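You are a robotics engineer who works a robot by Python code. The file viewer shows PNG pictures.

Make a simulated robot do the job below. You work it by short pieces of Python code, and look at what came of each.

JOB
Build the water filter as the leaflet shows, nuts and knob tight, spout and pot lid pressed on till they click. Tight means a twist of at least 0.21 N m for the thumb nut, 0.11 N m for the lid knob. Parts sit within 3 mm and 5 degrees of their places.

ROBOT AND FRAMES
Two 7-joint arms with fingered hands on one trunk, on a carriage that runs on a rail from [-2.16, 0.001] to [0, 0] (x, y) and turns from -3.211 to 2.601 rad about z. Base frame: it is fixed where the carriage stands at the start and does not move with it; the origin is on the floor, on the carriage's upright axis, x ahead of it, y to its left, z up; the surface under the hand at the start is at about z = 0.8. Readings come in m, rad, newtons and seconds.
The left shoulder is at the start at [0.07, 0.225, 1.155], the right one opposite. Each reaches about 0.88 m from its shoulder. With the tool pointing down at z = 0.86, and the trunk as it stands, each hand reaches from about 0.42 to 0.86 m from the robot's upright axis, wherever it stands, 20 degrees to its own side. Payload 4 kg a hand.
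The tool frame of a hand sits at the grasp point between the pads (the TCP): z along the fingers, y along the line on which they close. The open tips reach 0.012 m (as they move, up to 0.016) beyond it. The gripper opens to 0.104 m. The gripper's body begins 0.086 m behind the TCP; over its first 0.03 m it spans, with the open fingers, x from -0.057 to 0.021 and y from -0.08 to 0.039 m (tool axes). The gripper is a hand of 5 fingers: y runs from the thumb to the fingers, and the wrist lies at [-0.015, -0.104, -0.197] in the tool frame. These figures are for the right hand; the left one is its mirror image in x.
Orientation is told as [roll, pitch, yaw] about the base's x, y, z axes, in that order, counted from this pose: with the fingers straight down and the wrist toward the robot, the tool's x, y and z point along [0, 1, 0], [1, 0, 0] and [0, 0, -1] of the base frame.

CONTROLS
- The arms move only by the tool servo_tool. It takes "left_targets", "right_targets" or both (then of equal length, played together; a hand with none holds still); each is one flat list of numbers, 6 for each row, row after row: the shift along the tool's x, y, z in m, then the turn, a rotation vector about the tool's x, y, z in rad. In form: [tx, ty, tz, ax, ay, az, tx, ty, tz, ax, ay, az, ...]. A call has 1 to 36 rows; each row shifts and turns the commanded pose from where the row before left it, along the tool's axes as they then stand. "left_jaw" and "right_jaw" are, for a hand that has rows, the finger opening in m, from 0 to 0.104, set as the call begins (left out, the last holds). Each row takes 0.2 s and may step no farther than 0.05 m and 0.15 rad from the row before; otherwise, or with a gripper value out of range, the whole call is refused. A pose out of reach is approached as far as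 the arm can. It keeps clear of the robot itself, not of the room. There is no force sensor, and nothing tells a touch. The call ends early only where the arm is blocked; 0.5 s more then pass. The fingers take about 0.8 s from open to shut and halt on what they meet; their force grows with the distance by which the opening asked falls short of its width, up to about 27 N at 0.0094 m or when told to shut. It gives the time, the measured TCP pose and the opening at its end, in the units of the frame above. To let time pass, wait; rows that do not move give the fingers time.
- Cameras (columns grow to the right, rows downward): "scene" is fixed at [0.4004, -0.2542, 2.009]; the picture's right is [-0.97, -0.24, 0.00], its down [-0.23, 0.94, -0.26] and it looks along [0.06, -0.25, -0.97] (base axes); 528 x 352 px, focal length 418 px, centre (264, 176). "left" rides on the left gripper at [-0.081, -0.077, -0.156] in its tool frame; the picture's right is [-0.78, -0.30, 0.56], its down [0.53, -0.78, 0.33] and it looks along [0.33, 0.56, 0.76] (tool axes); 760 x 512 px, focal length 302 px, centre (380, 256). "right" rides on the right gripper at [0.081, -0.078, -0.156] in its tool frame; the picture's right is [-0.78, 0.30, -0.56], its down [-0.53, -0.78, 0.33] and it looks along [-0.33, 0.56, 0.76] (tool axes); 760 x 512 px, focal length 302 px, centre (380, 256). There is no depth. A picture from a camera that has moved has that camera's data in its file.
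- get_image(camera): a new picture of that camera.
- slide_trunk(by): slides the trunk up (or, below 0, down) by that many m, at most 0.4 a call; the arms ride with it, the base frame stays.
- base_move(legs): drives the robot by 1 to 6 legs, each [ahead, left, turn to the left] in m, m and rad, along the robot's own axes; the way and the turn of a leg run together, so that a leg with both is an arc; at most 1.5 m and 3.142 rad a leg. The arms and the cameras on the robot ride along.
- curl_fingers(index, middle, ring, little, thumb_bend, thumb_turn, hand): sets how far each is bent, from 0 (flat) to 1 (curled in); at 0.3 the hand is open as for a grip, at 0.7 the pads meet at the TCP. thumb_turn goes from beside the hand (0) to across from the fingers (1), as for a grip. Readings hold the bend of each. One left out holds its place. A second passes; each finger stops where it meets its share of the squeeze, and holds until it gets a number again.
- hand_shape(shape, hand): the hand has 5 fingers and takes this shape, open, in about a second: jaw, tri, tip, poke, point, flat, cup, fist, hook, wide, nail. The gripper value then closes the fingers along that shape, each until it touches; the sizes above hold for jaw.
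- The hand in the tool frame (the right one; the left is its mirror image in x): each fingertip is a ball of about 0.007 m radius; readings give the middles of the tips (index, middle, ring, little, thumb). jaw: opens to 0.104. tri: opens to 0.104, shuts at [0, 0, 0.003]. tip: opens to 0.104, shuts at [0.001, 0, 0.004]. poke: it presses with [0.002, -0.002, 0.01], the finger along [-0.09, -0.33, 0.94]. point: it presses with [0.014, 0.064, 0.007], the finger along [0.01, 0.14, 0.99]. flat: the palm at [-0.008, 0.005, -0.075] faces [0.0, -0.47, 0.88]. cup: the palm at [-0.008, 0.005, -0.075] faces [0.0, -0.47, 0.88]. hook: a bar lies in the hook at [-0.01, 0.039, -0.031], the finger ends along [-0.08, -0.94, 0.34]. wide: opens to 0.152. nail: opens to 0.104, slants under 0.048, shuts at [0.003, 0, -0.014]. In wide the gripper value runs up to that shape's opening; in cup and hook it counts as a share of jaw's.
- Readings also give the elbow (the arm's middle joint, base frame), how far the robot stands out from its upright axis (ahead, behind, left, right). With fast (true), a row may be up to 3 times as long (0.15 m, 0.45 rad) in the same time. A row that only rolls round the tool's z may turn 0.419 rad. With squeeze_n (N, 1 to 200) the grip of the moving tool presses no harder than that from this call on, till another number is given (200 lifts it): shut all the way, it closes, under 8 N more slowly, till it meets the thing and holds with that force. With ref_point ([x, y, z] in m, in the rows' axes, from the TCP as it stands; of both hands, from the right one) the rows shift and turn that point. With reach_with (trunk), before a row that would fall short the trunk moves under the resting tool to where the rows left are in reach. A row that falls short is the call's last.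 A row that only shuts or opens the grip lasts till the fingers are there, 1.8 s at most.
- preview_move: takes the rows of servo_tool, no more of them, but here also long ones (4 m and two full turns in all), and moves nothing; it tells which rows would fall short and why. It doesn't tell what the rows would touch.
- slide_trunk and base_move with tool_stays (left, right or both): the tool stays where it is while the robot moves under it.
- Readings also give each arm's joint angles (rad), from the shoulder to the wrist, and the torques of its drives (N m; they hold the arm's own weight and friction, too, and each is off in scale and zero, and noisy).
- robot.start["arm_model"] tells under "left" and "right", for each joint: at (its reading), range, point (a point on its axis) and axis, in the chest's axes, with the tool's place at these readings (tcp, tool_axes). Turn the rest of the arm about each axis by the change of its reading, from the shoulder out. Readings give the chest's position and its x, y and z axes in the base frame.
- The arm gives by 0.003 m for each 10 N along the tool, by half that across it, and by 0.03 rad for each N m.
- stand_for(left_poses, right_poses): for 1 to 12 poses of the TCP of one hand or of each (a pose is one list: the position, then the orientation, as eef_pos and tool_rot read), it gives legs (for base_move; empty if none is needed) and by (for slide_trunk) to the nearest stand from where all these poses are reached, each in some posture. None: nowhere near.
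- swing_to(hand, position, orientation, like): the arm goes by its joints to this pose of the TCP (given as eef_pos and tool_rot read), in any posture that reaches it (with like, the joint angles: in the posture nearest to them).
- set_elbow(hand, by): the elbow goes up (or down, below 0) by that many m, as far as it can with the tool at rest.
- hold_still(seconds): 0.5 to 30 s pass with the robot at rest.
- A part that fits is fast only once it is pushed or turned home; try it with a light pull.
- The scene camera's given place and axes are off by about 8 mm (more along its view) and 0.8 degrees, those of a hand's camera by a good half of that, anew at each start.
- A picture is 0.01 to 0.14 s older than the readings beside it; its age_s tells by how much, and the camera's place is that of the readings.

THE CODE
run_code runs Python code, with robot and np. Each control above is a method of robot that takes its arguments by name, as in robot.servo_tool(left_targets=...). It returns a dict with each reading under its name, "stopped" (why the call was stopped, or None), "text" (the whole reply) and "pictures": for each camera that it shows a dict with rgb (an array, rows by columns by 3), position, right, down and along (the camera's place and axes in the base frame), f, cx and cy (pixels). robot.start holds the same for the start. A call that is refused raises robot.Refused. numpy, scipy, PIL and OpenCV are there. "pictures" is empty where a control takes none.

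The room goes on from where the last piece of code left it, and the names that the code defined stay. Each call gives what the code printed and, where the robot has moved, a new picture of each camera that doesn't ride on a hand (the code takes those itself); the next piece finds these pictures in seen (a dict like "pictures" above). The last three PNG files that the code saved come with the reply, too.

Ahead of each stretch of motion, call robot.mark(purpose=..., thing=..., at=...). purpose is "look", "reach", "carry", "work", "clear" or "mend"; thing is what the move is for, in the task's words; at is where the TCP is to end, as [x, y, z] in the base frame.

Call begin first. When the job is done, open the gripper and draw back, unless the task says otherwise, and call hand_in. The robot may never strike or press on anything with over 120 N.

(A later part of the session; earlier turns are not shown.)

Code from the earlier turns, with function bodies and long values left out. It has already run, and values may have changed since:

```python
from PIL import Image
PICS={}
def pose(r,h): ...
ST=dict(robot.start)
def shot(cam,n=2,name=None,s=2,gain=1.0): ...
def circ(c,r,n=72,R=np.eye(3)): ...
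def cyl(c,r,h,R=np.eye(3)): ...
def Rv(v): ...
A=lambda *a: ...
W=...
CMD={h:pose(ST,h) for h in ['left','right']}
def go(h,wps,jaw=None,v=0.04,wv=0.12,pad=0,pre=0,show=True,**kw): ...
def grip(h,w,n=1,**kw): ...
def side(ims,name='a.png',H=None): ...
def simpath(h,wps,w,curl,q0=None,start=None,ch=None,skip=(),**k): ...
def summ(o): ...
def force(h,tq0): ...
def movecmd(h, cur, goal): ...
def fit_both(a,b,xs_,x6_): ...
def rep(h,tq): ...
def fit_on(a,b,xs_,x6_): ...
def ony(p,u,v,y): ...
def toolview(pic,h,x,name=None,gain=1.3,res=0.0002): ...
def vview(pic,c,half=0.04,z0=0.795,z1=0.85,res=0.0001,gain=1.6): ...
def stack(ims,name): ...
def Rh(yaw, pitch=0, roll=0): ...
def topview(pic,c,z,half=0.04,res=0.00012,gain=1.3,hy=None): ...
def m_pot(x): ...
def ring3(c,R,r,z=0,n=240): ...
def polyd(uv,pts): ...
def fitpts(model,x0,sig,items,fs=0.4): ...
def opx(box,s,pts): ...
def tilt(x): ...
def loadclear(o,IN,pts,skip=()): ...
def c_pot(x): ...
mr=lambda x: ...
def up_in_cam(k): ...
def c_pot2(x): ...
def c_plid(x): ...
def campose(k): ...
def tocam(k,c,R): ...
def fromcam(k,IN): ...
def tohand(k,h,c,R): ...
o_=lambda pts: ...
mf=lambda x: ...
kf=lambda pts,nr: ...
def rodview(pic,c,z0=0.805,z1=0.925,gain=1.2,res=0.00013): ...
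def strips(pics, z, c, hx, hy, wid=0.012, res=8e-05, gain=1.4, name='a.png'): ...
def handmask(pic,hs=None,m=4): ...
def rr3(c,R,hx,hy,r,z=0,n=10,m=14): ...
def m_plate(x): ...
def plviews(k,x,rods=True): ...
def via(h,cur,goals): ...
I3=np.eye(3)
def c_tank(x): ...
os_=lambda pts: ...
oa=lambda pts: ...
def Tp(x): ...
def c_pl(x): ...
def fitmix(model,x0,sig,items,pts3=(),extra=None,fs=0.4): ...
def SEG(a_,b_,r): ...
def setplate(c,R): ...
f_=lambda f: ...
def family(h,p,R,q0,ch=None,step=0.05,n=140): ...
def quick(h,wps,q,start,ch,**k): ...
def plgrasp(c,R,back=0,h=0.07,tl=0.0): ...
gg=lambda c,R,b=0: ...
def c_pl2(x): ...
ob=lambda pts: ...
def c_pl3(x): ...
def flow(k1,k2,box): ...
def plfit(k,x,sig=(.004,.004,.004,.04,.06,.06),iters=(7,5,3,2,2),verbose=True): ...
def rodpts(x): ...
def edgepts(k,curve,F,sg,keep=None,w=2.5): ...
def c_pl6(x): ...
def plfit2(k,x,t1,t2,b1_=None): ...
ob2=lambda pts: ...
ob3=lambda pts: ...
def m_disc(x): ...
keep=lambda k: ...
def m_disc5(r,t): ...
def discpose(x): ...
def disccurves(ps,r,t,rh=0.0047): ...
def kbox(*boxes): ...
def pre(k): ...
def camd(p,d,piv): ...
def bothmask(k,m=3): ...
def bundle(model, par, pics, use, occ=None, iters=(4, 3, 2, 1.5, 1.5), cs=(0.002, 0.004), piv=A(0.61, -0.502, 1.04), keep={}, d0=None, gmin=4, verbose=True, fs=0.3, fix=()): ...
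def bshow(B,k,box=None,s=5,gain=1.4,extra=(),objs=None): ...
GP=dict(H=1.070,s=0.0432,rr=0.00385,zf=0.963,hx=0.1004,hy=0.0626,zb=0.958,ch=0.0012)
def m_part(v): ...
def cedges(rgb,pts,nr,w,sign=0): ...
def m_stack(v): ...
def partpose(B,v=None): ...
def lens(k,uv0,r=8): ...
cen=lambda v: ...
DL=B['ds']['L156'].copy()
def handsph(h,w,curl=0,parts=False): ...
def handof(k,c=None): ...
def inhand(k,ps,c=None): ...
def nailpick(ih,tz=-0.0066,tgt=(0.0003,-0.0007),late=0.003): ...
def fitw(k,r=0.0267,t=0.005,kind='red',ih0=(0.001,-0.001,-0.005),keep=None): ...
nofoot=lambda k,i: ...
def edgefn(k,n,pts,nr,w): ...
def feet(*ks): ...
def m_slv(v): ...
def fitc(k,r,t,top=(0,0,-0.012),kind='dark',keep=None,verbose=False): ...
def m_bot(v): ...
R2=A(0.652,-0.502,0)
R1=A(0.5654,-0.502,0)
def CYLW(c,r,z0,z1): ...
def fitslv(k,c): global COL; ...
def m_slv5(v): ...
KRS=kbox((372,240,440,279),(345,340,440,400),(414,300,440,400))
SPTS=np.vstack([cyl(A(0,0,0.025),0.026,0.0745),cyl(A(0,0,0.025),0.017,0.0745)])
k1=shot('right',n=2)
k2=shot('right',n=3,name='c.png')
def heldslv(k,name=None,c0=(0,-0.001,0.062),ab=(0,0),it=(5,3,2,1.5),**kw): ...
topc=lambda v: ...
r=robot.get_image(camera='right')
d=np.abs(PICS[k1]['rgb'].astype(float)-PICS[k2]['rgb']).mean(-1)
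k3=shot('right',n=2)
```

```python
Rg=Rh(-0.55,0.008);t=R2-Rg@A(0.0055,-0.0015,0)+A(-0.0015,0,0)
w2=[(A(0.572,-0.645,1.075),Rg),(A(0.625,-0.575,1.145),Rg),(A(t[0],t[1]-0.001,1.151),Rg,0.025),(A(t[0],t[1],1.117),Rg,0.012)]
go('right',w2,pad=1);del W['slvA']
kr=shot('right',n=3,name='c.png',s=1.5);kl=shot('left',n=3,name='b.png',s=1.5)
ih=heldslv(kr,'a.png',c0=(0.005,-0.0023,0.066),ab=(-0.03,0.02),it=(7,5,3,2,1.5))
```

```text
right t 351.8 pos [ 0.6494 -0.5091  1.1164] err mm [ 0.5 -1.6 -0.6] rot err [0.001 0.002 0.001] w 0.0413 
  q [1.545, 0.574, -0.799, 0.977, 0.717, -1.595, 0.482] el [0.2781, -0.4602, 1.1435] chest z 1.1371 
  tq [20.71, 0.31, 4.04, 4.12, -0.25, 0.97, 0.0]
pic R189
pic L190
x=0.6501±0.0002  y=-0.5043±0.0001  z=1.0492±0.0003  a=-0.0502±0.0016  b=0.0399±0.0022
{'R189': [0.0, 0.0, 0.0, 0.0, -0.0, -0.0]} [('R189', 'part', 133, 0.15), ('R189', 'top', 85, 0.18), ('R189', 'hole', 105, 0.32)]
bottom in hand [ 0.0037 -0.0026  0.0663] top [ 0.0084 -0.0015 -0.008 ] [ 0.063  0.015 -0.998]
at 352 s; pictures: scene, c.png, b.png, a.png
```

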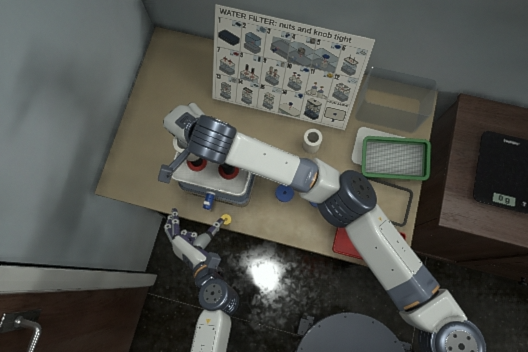

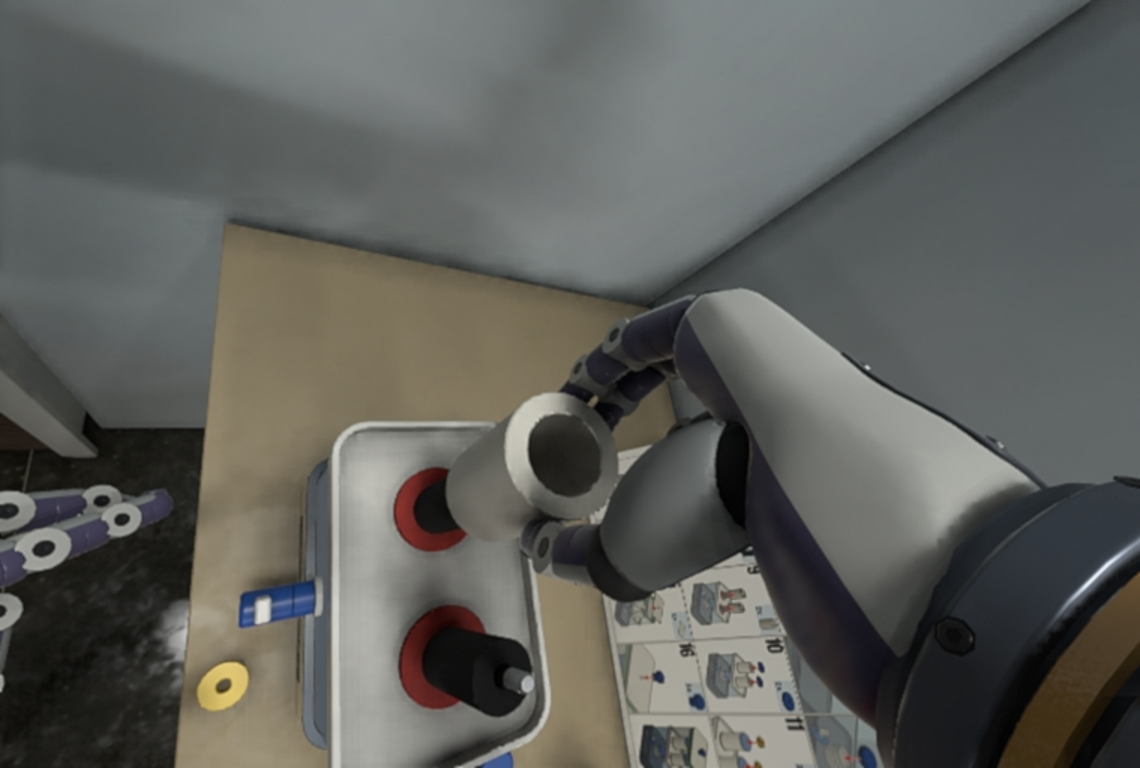

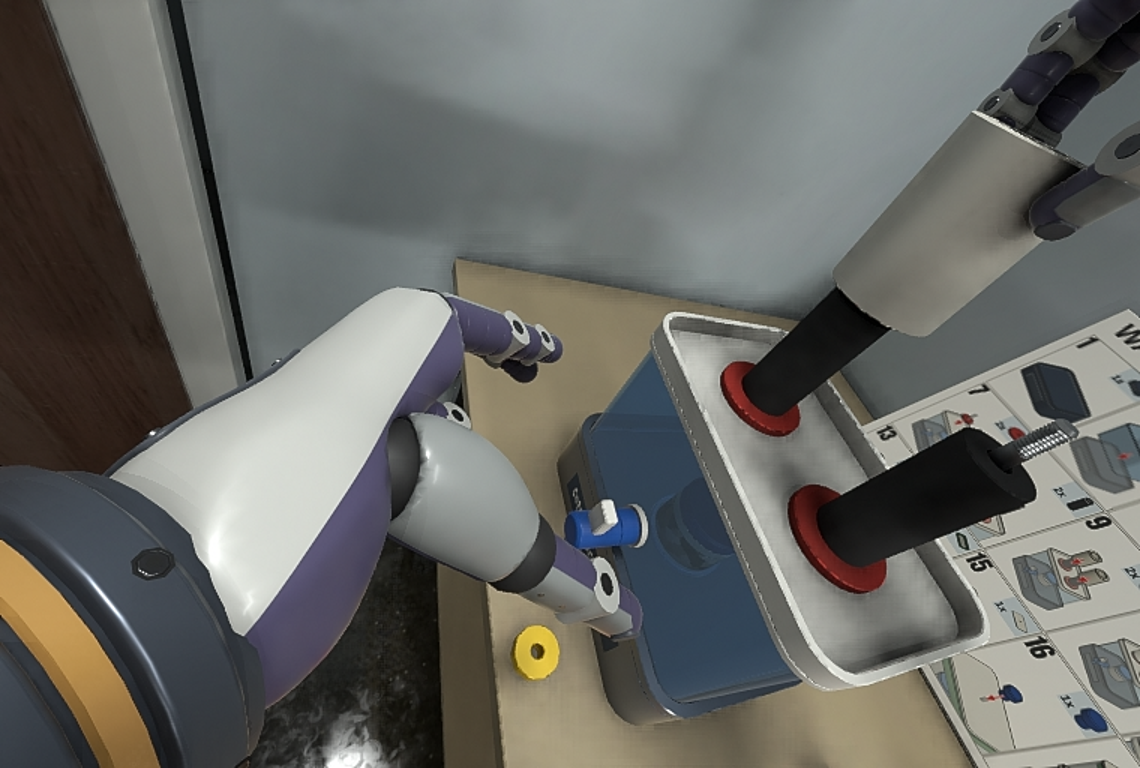

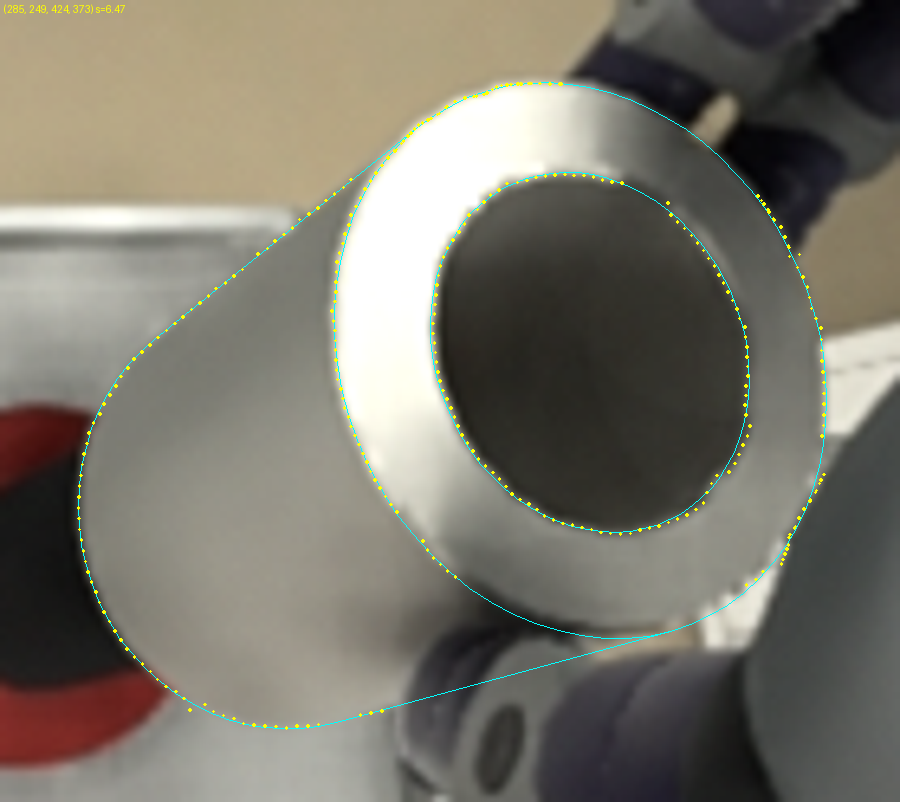

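```python
def m_sl(v):
    o=m_stack(v);o.update(m_slv5(v))
    o['c1']=cyl(R1+A(v.get('c1x',0),v.get('c1y',0),0.968+0.0372),0.016,0.0745);o['c2']=cyl(R2+A(v.get('c2x',0),v.get('c2y',0),0.968+0.0372),0.016,0.0745)
    for i,c in((1,R1),(2,R2)):o[f'rod{i}']=np.vstack([circ(c+A(0,0,1.045),GP['rr'],24),circ(c+A(0,0,GP['H']-GP['ch']),GP['rr'],24),circ(c+A(0,0,GP['H']),GP['rr']-GP['ch']*0.7,24)])
    return o
COL={}
ps=fromcam(kr,tocam(kr,*[handof(kr)[0]+handof(kr)[1]@ih[0],handof(kr)[1]@ih[1]]))
par=dict(x=(0.651,0.003),y=(-0.504,0.003),z=(1.049,0.003),a=(-0.05,0.04),b=(0.04,0.04),r=(0.026,0.0002),t=(0.0745,0.0003),ri=(0.0169,0.0002),c1x=(0,0.0003),c1y=(0,0.0003),c2x=(0,0.0003),c2y=(0,0.0003))
OS={'rimo':['c1','c2','part','rod1'],'rimi':['c1','c2','part','rod1'],'c2':['part'],'c1':['part','rod1'],'rod1':['c1']}
B=bundle(m_sl,par,[kl,kr],{kl:['rimo','rimi','c1','c2','rod1','part'],kr:['rimo','rimi','c1','c2','part','top','hole']},OS,iters=(5,4,3,1.5,1.25),keep={(kr,'part'):KRS,(kr,'top'):KRS,(kl,'part'):kbox((645,0,760,100),(682,100,760,165))},nomask=[(kr,'part'),(kr,'top'),(kr,'hole'),(kl,'part')],d0={kl:DL})
a=bshow(B,kl,(470,60,750,400),3,1.5);b=bshow(B,kr,(210,250,430,512),4,1.6)
side([a,b],'a.png',950)
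```

```text
x=0.6514±0.0002  y=-0.5064±0.0002  z=1.0485±0.0002  a=-0.0443±0.0030  b=0.0449±0.0023  r=0.0262±0.0001  t=0.0745±0.0003  ri=0.0169±0.0001  c1x=-0.0003±0.0001  c1y=-0.0007±0.0001  c2x=0.0002±0.0001  c2y=-0.0007±0.0001
{'L190': [0.6, 0.2, -0.9, 2.4, -0.1, -0.9], 'R189': [1.2, -1.4, 0.3, 5.6, 3.7, -1.0]} [('L190', 'rimo', 163, 0.13), ('L190', 'rimi', 159, 0.24), ('L190', 'c1', 158, 0.09), ('L190', 'c2', 146, 0.1), ('L190', 'rod1', 64, 0.29), ('L190', 'part', 128, 0.05), ('R189', 'rimo', 133, 0.12), ('R189', 'rimi', 139, 0.19), ('R189', 'c1', 128, 0.2), ('R189', 'c2', 47, 0.12), ('R189', 'part', 131, 0.13), ('R189', 'top', 84, 0.14), ('R189', 'hole', 98, 0.18)]
at 352 s; pictures: a.png
```

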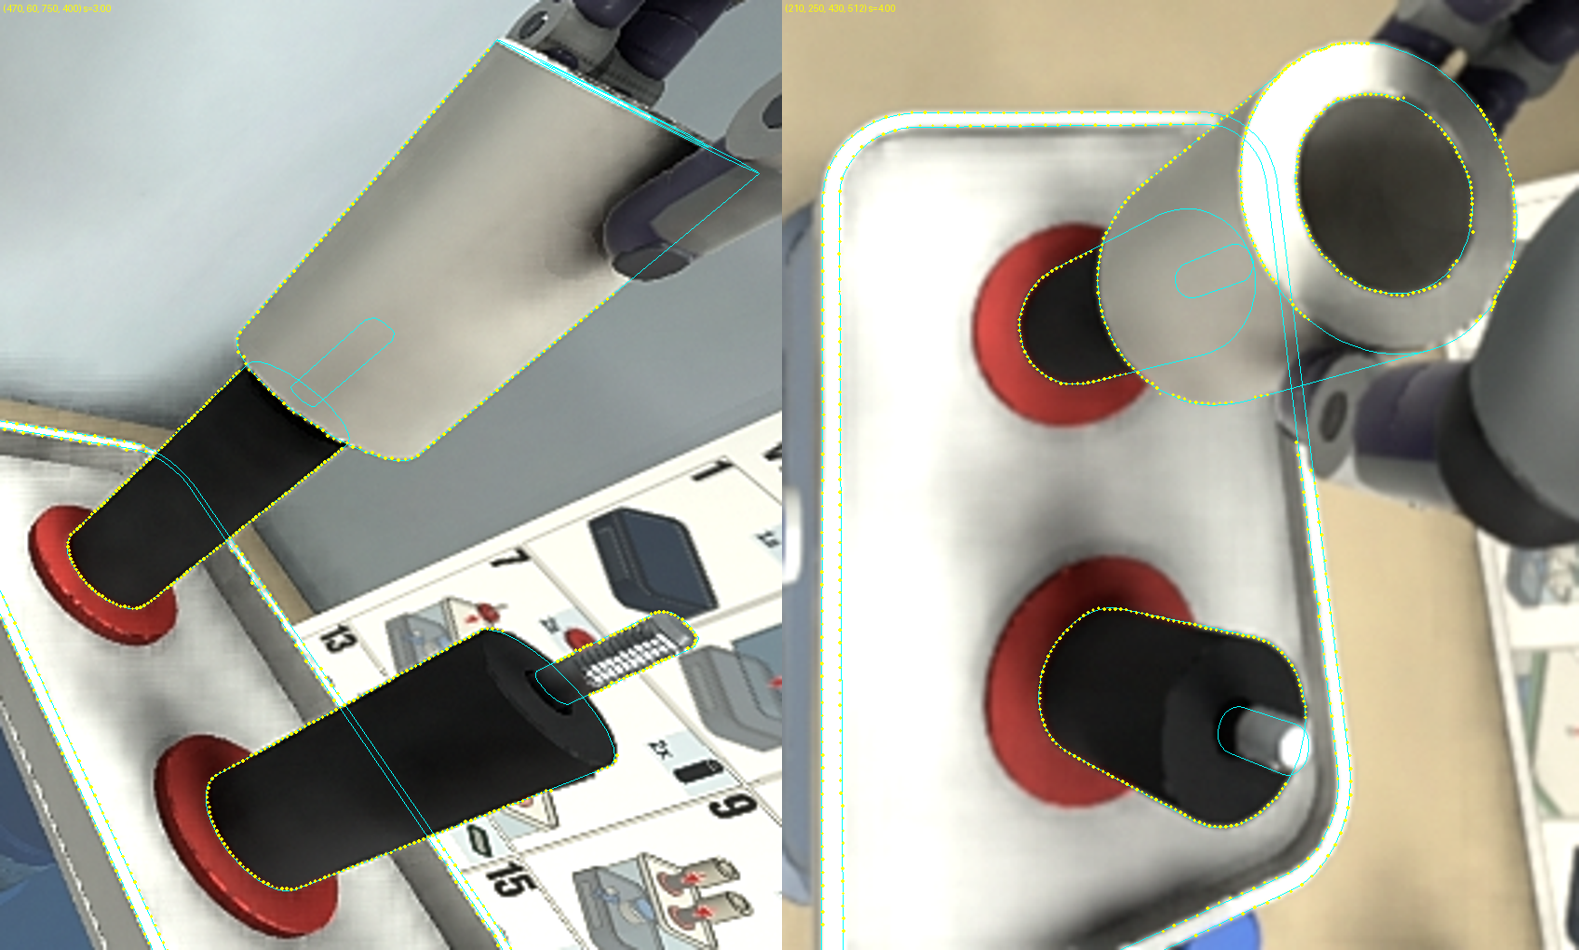

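```python
cur=partpose(B);tq0=ST['right_joint torques'];C2=R2+A(0.0002,-0.0006,0)
wps=via('right',cur,[(C2+A(0,0,1.0465),cur[1],0.003),(C2+A(-0.0003,-0.0003,1.034),cur[1],0.0035)])
go('right',wps,pad=1,show=False);rep('right',tq0)
k0=kr;kr=shot('right',n=2);kl=shot('left',n=2);print(flow(k0,kr,(335,260,410,345)))
par.update(x=(0.652,0.002),y=(-0.503,0.002),z=(1.035,0.003))
B=bundle(m_sl,par,[kl,kr],{kl:['rimo','rimi','c1','c2','rod1','part'],kr:['rimo','rimi','c1','c2','part','top','hole']},OS,iters=(5,4,3,1.5,1.25),keep={(kr,'part'):KRS,(kr,'top'):KRS,(kl,'part'):kbox((630,0,760,120),(662,120,760,185))},nomask=[(kr,'part'),(kr,'top'),(kr,'hole'),(kl,'part')],d0={kl:DL})
a=bshow(B,kl,(470,60,750,400),3,1.5);b=bshow(B,kr,(210,250,430,512),4,1.6)
side([a,b],'a.png',950)
```

```text
pos [ 0.6516 -0.5038  1.1027] err [2.2 0.2 0.2] rot [0.    0.002 0.001] F [ 1.4  1.  -0.3] w 0.0417
pic R191
pic L192
(array([-0.33, -0.17]), 1.0)
x=0.6525±0.0001  y=-0.5023±0.0002  z=1.0343±0.0002  a=-0.0602±0.0023  b=0.0485±0.0021  r=0.0262±0.0000  t=0.0749±0.0002  ri=0.0168±0.0001  c1x=-0.0003±0.0001  c1y=-0.0006±0.0001  c2x=0.0003±0.0001  c2y=-0.0007±0.0001
{'L192': [0.6, 0.3, -0.7, 2.8, 0.4, -1.6], 'R191': [2.2, -0.6, 0.2, 5.1, 0.5, -0.6]} [('L192', 'rimo', 165, 0.13), ('L192', 'rimi', 160, 0.24), ('L192', 'c1', 157, 0.1), ('L192', 'c2', 113, 0.09), ('L192', 'rod1', 66, 0.32), ('L192', 'part', 134, 0.07), ('R191', 'rimo', 124, 0.24), ('R191', 'rimi', 128, 0.12), ('R191', 'c1', 135, 0.12), ('R191', 'c2', 35, 0.09), ('R191', 'part', 131, 0.16), ('R191', 'top', 84, 0.12), ('R191', 'hole', 97, 0.17)]
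at 353 s; pictures: scene, a.png
```

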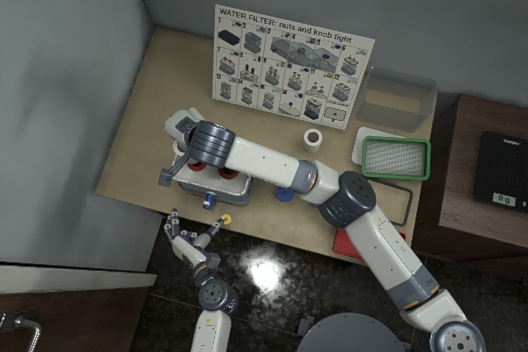

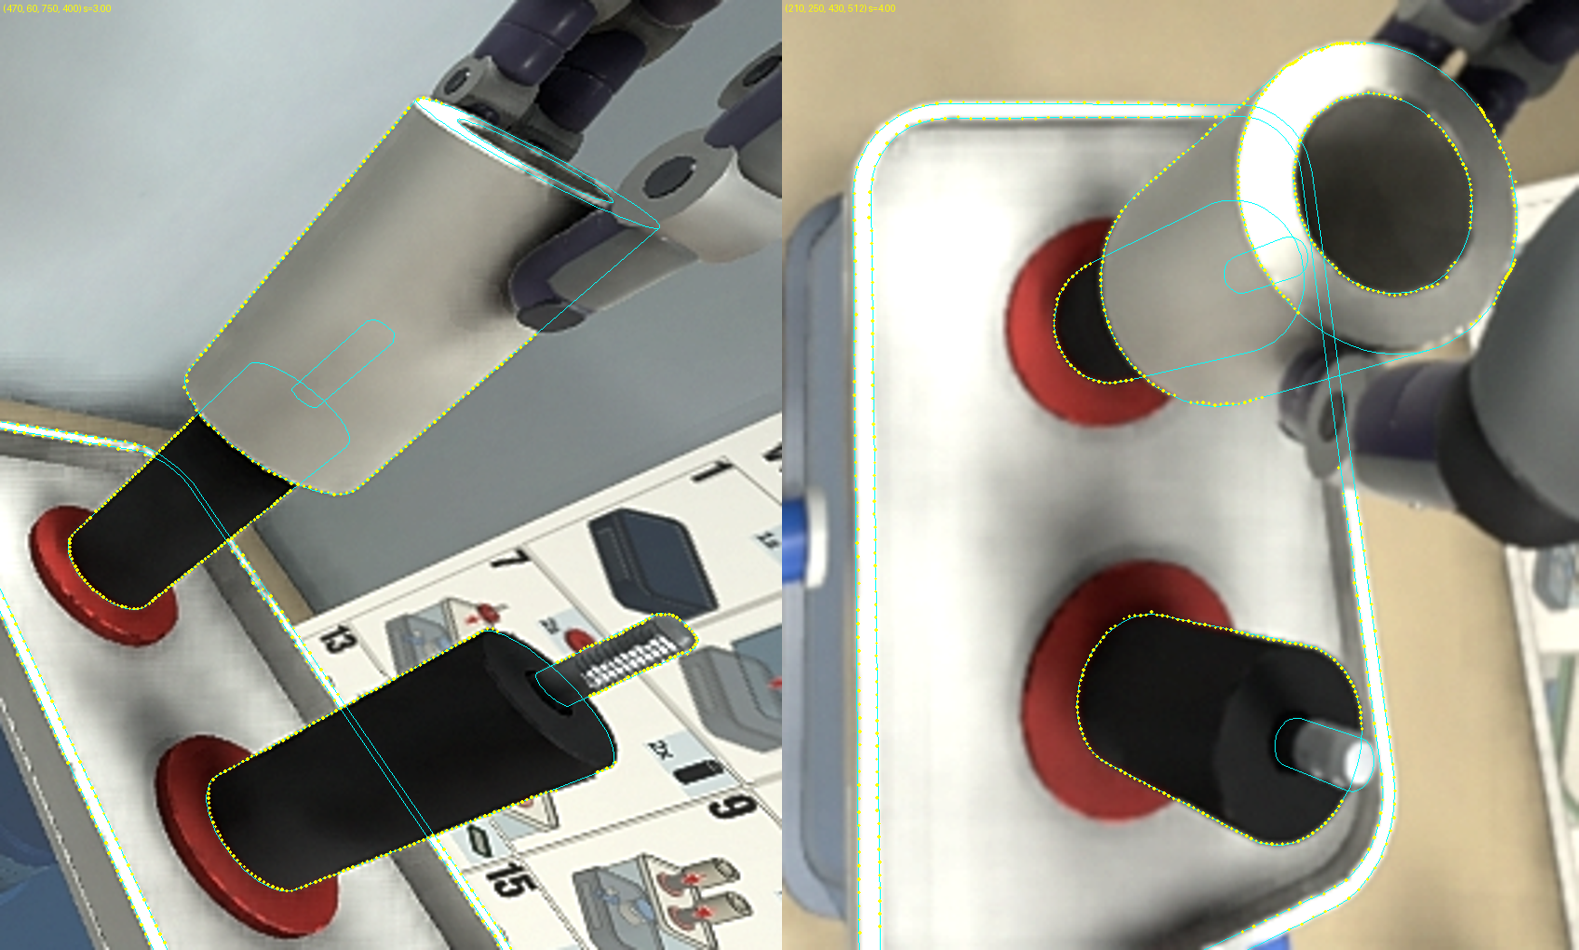

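```python
cur=partpose(B)
wps=via('right',cur,[(C2+A(0,0,1.024),I3,0.004),(C2+A(0,0,0.98),I3,0.012),(C2+A(0,0,0.968),I3,0.006)])
go('right',wps,pad=1,show=False);rep('right',tq0)
kl=shot('left',n=2)
par.update(z=(0.969,0.003),a=(0,0.02),b=(0,0.02))
B=bundle(m_sl,par,[kl],{kl:['rimo','rimi','c1','rod1','part']},OS,iters=(5,4,3,1.5,1.25),d0={kl:DL})
bshow(B,kl,(460,120,720,400),3.5,1.5).save('a.png')
```

```text
pos [ 0.6474 -0.5099  1.0361] err [ 1.6 -1.5  0.2] rot [-0.005  0.002  0.002] F [2.  1.7 2.5] w 0.0418
pic L193
x=0.6542±0.0011  y=-0.5071±0.0019  z=0.9655±0.0011  a=0.0293±0.0174  b=0.0178±0.0122  r=0.0267±0.0002  t=0.0734±0.0005  ri=0.0169±0.0004  c1x=-0.0002±0.0001  c1y=-0.0013±0.0002  c2x=0.0000±0.0006  c2y=0.0000±0.0006
{'L193': [0.6, 0.3, -0.8, 1.3, 0.1, -0.9]} [('L193', 'rimo', 142, 0.16), ('L193', 'rimi', 144, 0.29), ('L193', 'c1', 165, 0.11), ('L193', 'rod1', 63, 0.36), ('L193', 'part', 130, 0.12)]
at 356 s; pictures: scene, a.png
```

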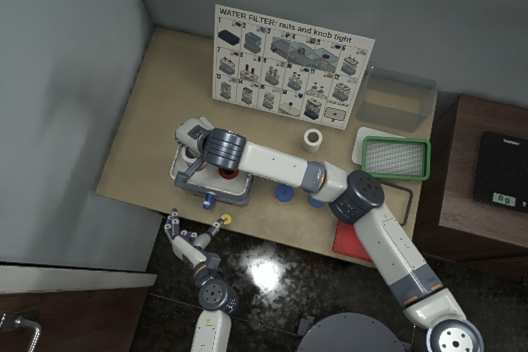

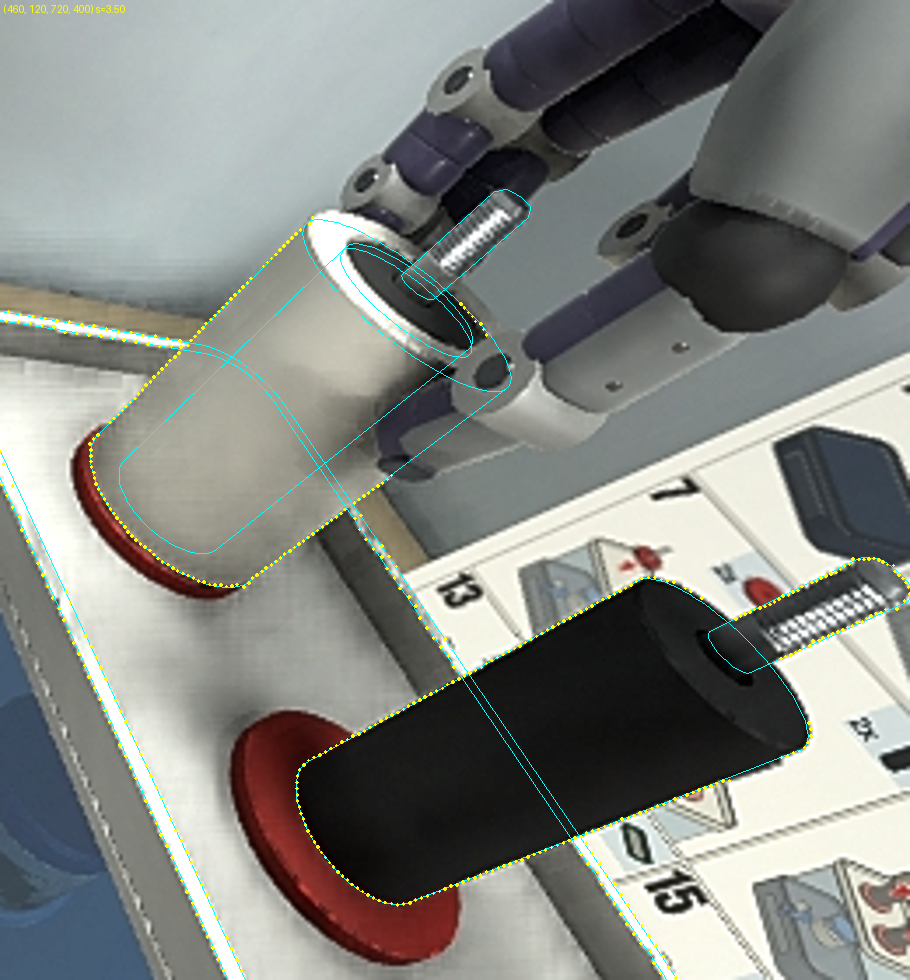

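```python
W['core2']=CYLW(R2,0.027,0.9675,1.043)
pc,Rc=CMD['right'];up=(pc+A(0.002,0.003,0.058),Rc,0.025);SB=A(0.374,-0.677,0.876);Rg=Rh(-0.62,0.012)
wps=[(A(0.60,-0.555,1.10),Rh(-0.57,0.01)),(A(0.47,-0.63,1.05),Rg),(A(0.39,-0.67,0.985),Rg),(SB+A(-0.0015,0,0.04),Rg,0.035)]
o=simpath('right',[up]+wps+[(SB+A(0,0,-0.012),Rg)],0.07,2,skip=('slvB',));summ(o);print([t[5] for t in o])
if min(t[5] for t in o[1:])[0]>5:
    robot.mark(purpose='clear',thing='white sleeve',at=[float(v) for v in up[0]])
    go('right',[up],jaw=0.07,pre=2,show=False)
    robot.mark(purpose='reach',thing='second white sleeve',at=[0.374,-0.677,0.864])
    go('right',wps,pad=1)
    kr=shot('right',n=3,name='c.png',s=1.5);kl=shot('left',n=2,name='b.png',s=1.2)
    ih=fitslv(kr,SB)
```

```text
n 17 min clear (9, 'index', 'core2') maxerr 0.0 max dq 0.17 q4max 1.7 end q [ 0.55  1.61 -0.82  1.67  1.13 -0.76  0.74] el [-0.03 -0.57  1.14] min el z 1.092
[(9, 'index', 'core2'), (25, 'index', 'core2'), (36, 'index', 'rod2'), (25, 'thumb', 'rod1'), (32, 'thumb', 'rod1'), (50, 'thumb', 'rod1'), (76, 'thumb', 'core1'), (93, 'thumb', 'plate'), (104, 'index', 'plate'), (110, 'index', 'plate'), (125, 'index', 'plate'), (115, 'middle', 'leaflet'), (101, 'middle', 'leaflet'), (88, 'middle', 'leaflet'), (74, 'middle', 'leaflet'), (61, 'middle', 'leaflet'), (48, 'middle', 'leaflet')]
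right t 361.6 pos [ 0.3744 -0.6785  0.9162] err mm [ 1.9 -1.5  0.2] rot err [-0.003  0.007 -0.004] w 0.0714 
  q [0.642, 1.63, -0.749, 1.688, 1.218, -0.909, 0.656] el [-0.0315, -0.5698, 1.1484] chest z 1.1327 
  tq [7.89, 12.93, 7.2, -0.15, -0.37, 0.67, -0.01]
pic R194
pic L195
x=0.3735±0.0002  y=-0.6730±0.0011  z0=0.8003±0.0025  t=0.0741±0.0007  r=0.0261±0.0003  ri=0.0168±0.0002
{'R194': [0.0, -0.0, 0.0, 0.0, 0.0, 0.0]} [('R194', 'part', 169, 0.19), ('R194', 'top', 139, 0.16), ('R194', 'hole', 92, 0.11)]
[ 0.0013 -0.0042  0.0417]
at 362 s; pictures: scene, c.png, b.png, a.png
```

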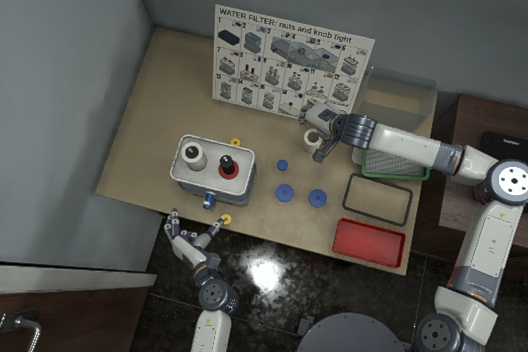

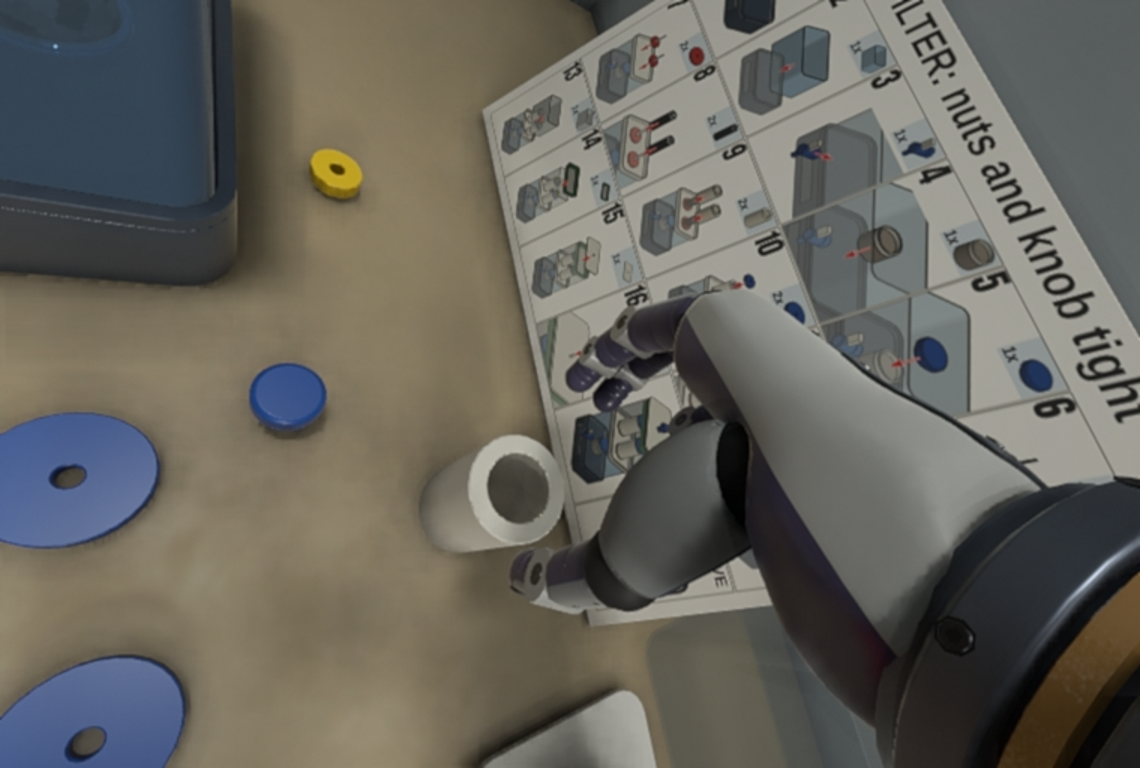

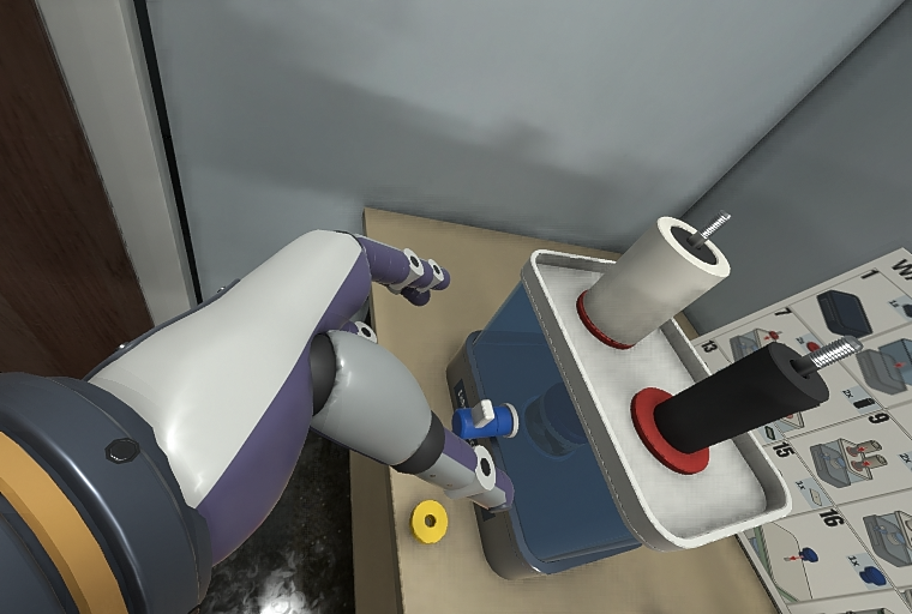

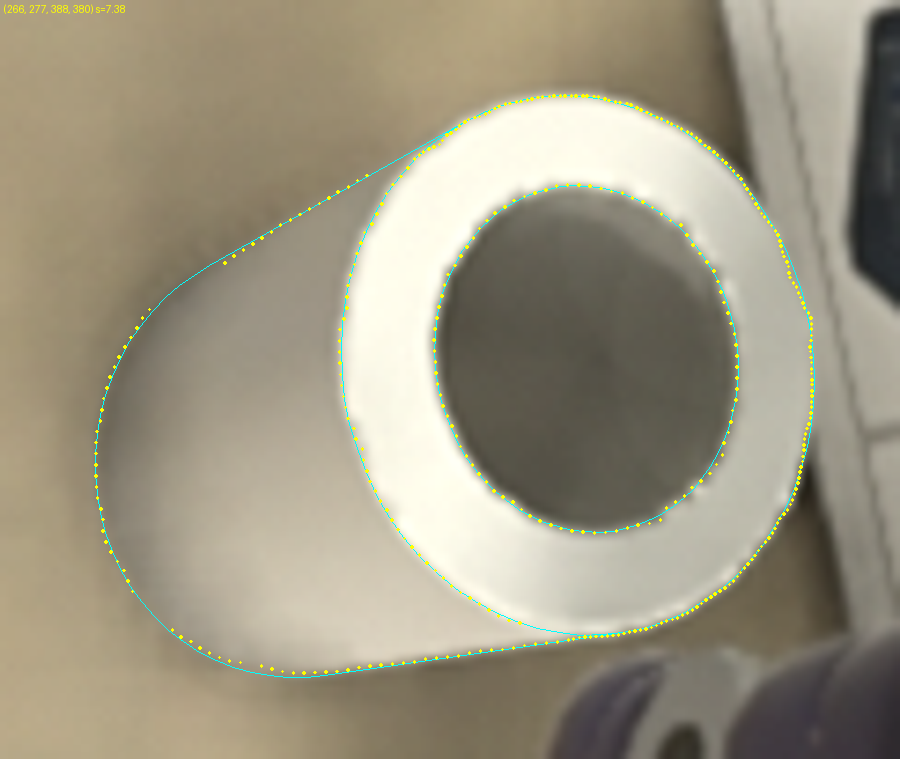

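```python
pc,Rc=CMD['right'];tq0=ST['right_joint torques']
g=pc+Rc@A(0.0018,-0.0032,0.0415)-A(0,0,0.014)
go('right',[(g+A(0,0,0.034),Rc,0.024),(g,Rc,0.017)],show=False)
grip('right',0.0,squeeze_n=6,show=False)
k0=shot('right',n=2);ih=heldslv(k0,None,c0=(0,-0.001,0.0605),it=(7,5,3,2,1.5))
robot.mark(purpose='carry',thing='second white sleeve',at=[0.5654,-0.502,1.03])
w1=[(g+A(0,0,0.02),Rc,0.01),(g+A(0.006,0.008,0.08),Rc,0.03)]
go('right',w1,show=False);k1=shot('right',n=2);ih=heldslv(k1,'a.png',c0=(0.001,-0.001,0.061),it=(9,7,5,3,2,1.5));print(ST['right_gripper_width'],ST['right_fingertips'])
```

```text
tips [[0.0087, 0.0272, 0.0043], [-0.0089, 0.0267, 0.0043], [-0.0247, -0.0066, -0.0607], [-0.0367, -0.008, -0.067], [-0.0001, -0.0339, 0.0031]] [0.55, 0.54, 0.99, 1.0, 0.52, 1.0]
pic R196
x=0.3722±0.0001  y=-0.6720±0.0003  z=0.7998±0.0004  a=0.0009±0.0023  b=0.0013±0.0023
{'R196': [0.0, -0.0, -0.0, 0.0, -0.0, 0.0]} [('R196', 'part', 95, 0.15), ('R196', 'top', 60, 0.14), ('R196', 'hole', 84, 0.34)]
bottom in hand [-0.0011 -0.0035  0.06  ] top [-0.0013 -0.0028 -0.0145] [-0.003  0.011 -1.   ]
pic R197
x=0.3753±0.0001  y=-0.6665±0.0002  z=0.8806±0.0003  a=-0.0046±0.0019  b=0.0120±0.0019
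{'R197': [0.0, -0.0, -0.0, -0.0, -0.0, -0.0]} [('R197', 'part', 100, 0.12), ('R197', 'top', 56, 0.17), ('R197', 'hole', 94, 0.31)]
bottom in hand [-0.0015 -0.0039  0.0605] top [-0.001  -0.0025 -0.014 ] [ 0.006  0.019 -1.   ]
0.0439 [[0.0089, 0.0267, 0.0039], [-0.0089, 0.0267, 0.0043], [-0.0249, -0.0048, -0.0659], [-0.0366, -0.0062, -0.0715], [-0.0001, -0.0339, 0.0031]]
at 366 s; pictures: scene, a.png
```

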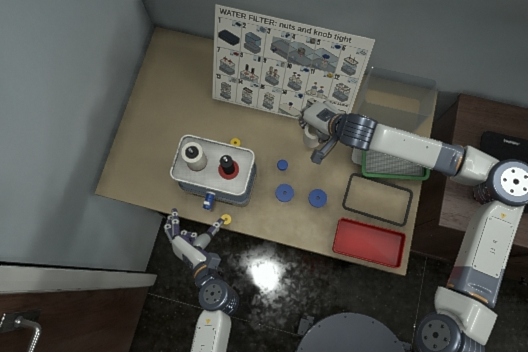

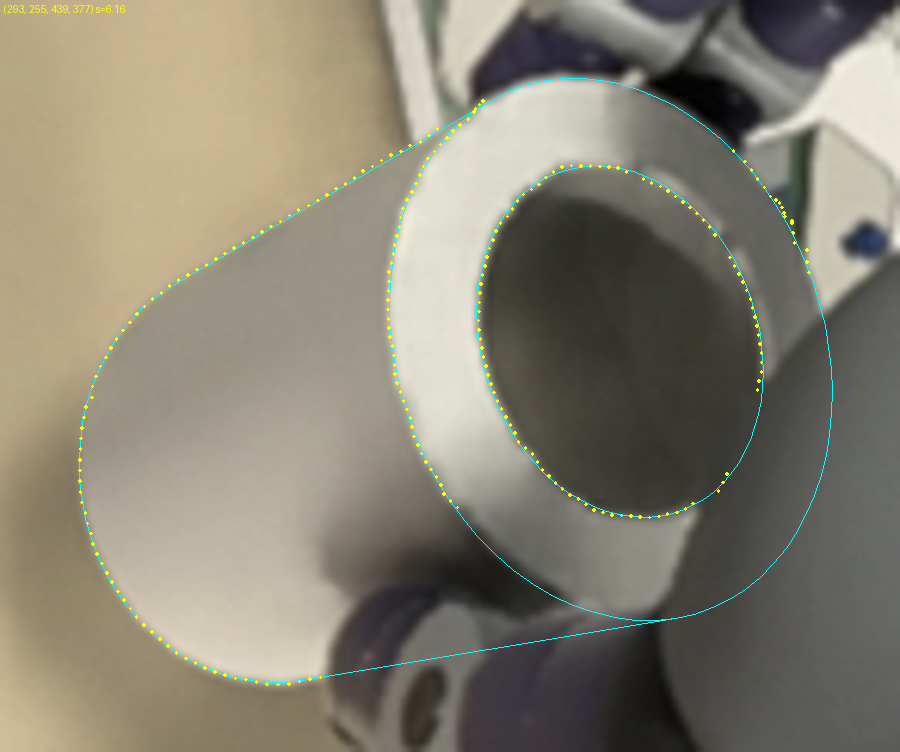

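```python
Rg=Rh(-0.7,0.018);C1=R1+A(-0.0003,-0.0006,0);t=C1-Rg@A(-0.0015,-0.0039,0.0605)*A(1,1,0)+A(-0.0018,0.0005,0)
w2=[(A(0.44,-0.615,1.05),Rg),(A(0.51,-0.55,1.138),Rg),(A(t[0]-0.001,t[1]-0.001,1.145),Rg,0.025),(A(t[0],t[1],1.110),Rg,0.012)]
o=simpath('right',w2+[(A(t[0],t[1],1.028),Rg)],0.066,2,skip=('slvB','core1'));summ(o);print(loadclear(o[:-3],(A(0,-0.003,0),I3),SPTS,skip=('table','slvB','core1')))
go('right',w2,pad=1);del W['slvB']
kr=shot('right',n=3);kl=shot('left',n=3)
def m_sl2(v):
    o=m_sl(v);o['c2']=cyl(R2+A(v.get('c2x',0),v.get('c2y',0),0.968+0.0372),0.0261,0.0745);return o
par=dict(x=(C1[0],0.003),y=(C1[1],0.003),z=(1.049,0.003),a=(0,0.02),b=(0,0.02),r=(0.0262,0.0001),t=(0.0746,0.0003),ri=(0.0169,0.0002),c1x=(0,0.0004),c1y=(0,0.0004),c2x=(0,0.001),c2y=(0,0.001))
OS={'rimo':['c1','c2','part','rod1'],'rimi':['c1','c2','part','rod1'],'c2':['part','rod2'],'c1':['part'],'rod2':['c2']}
B=bundle(m_sl2,par,[kl,kr],{kl:['rimo','rimi','c1','c2','rod2','part'],kr:['rimo','rimi','c1','part','top','hole']},OS,iters=(5,4,3,1.5,1.25),keep={(kr,'part'):KRS,(kr,'top'):KRS,(kr,'hole'):KRS},nomask=[(kr,'part'),(kr,'top'),(kr,'hole'),(kl,'part')],d0={kl:DL})
a=bshow(B,kl,(470,130,760,420),3,1.5);b=bshow(B,kr,(200,180,440,450),4,1.6)
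side([a,b],'a.png',950)
```

```text
n 17 min clear (17, 'ring', 'rod1') maxerr 0.0 max dq 0.17 q4max 1.74 end q [ 1.41  0.93 -1.06  1.54  0.89 -1.58  0.95] el [ 0.19 -0.53  1.11] min el z 1.086
(10, 'rod1', 9)
right t 369.3 pos [ 0.5683 -0.5024  1.1087] err mm [ 1.9  0.4 -1.3] rot err [-0.003 -0.002  0.002] w 0.0435 
  q [1.403, 0.77, -0.745, 1.431, 0.728, -1.81, 0.754] el [0.2294, -0.5094, 1.1084] chest z 1.1355 
  tq [17.74, 2.58, 5.23, 2.6, -0.45, 0.81, -0.04]
pic R198
pic L199
x=0.5662±0.0001  y=-0.5035±0.0004  z=1.0469±0.0003  a=-0.0045±0.0046  b=0.0073±0.0026  r=0.0261±0.0001  t=0.0749±0.0003  ri=0.0167±0.0001  c1x=-0.0002±0.0001  c1y=-0.0011±0.0002  c2x=0.0002±0.0001  c2y=-0.0022±0.0002
{'L199': [0.8, -0.4, -1.5, -0.1, 0.3, -1.5], 'R198': [-0.2, -1.1, -0.6, -0.8, 3.1, 0.9]} [('L199', 'rimo', 129, 0.24), ('L199', 'rimi', 142, 0.24), ('L199', 'c1', 143, 0.09), ('L199', 'c2', 180, 0.19), ('L199', 'rod2', 24, 0.13), ('L199', 'part', 77, 0.12), ('R198', 'rimo', 131, 0.2), ('R198', 'rimi', 141, 0.16), ('R198', 'c1', 48, 0.12), ('R198', 'part', 89, 0.09), ('R198', 'top', 45, 0.11), ('R198', 'hole', 63, 0.18)]
at 369 s; pictures: scene, a.png
```

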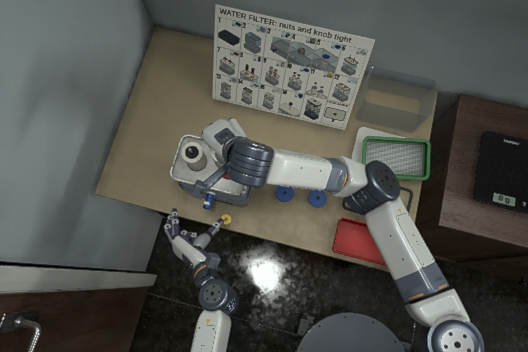

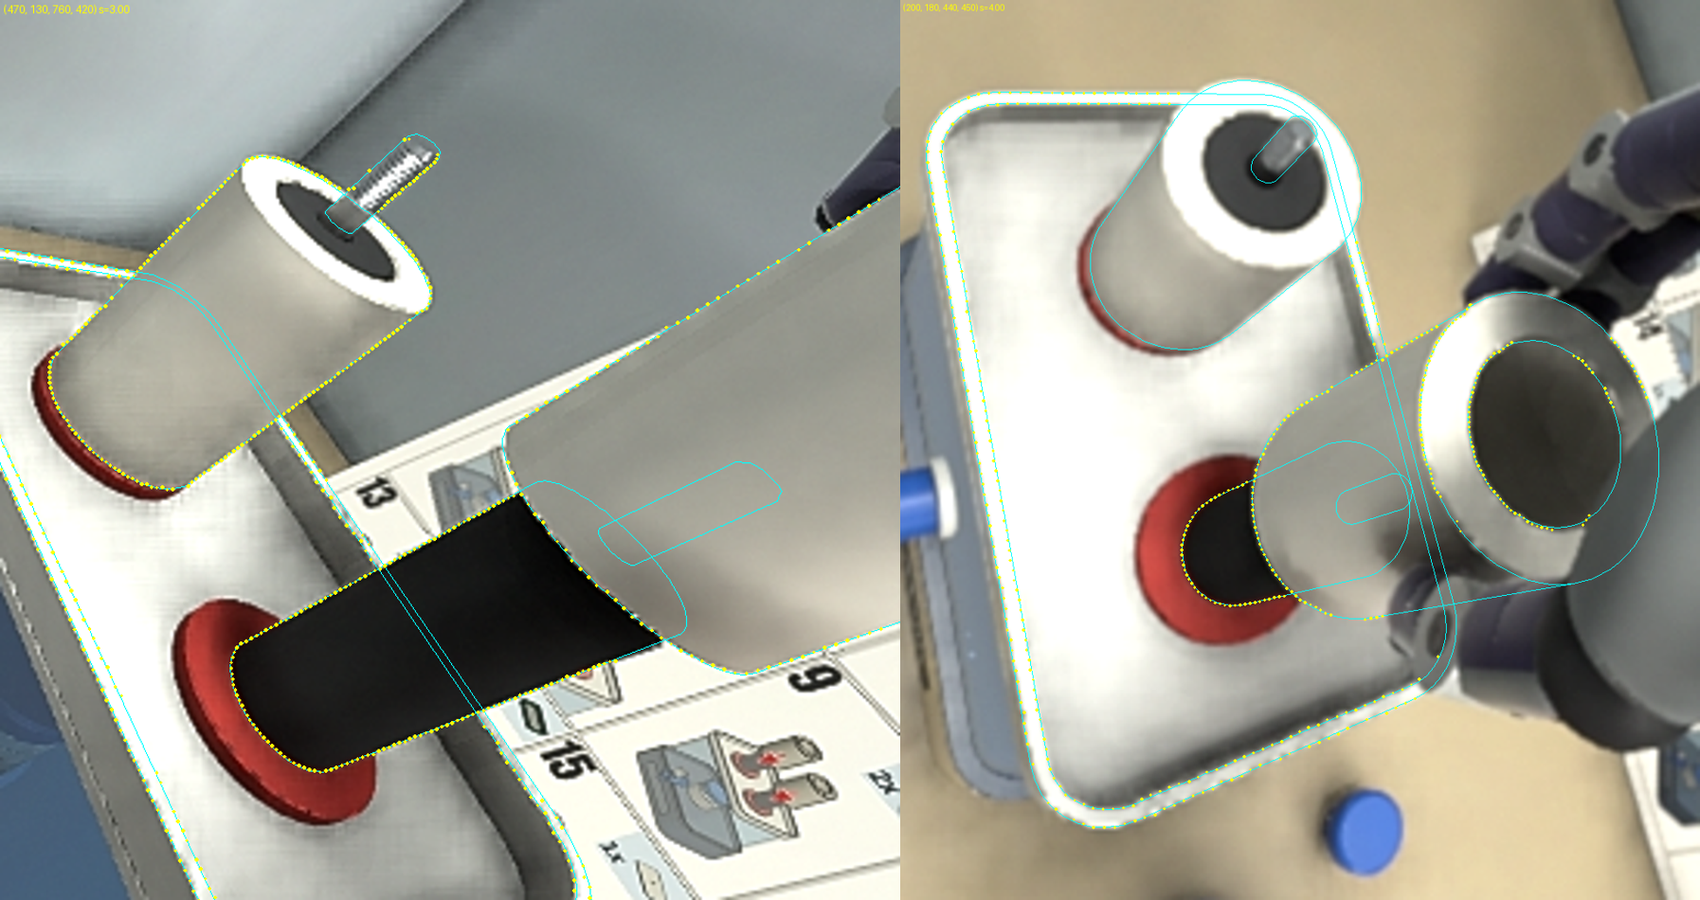

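```python
cur=partpose(B);tq0=ST['right_joint torques'];C1=R1+A(-0.0002,-0.0009,0)
wps=via('right',cur,[(C1+A(0,0,1.045),I3,0.003),(C1+A(0,0,1.033),I3,0.004),(C1+A(0.0003,0.0012,0.98),I3,0.013),(C1+A(0.0003,0.0014,0.9675),I3,0.006)])
go('right',wps[:2],show=False);rep('right',tq0)
k1=shot('right',n=2);fl=flow(kr,k1,(350,262,412,335));print(fl)
if np.abs(fl[0]).max()<1.5 and (pose(ST,'right')[0]-CMD['right'][0])[2]<0.003:
    go('right',wps[2:],pad=1,show=False);rep('right',tq0)
kl=shot('left',n=2,name='b.png',s=1.5)
```

```text
pos [ 0.5674 -0.5029  1.096 ] err [ 2.4 -0.4 -0.1] rot [-0.001  0.003  0.001] F [0.7 0.  0.5] w 0.0435
pic R200
(array([0.17, 0.17]), 1.0)
pos [ 0.567  -0.5013  1.0318] err [ 1.7 -0.2  1.2] rot [-0.001  0.003  0.001] F [3.2 0.4 1.3] w 0.0435
pic L201
at 373 s; pictures: scene, b.png
```

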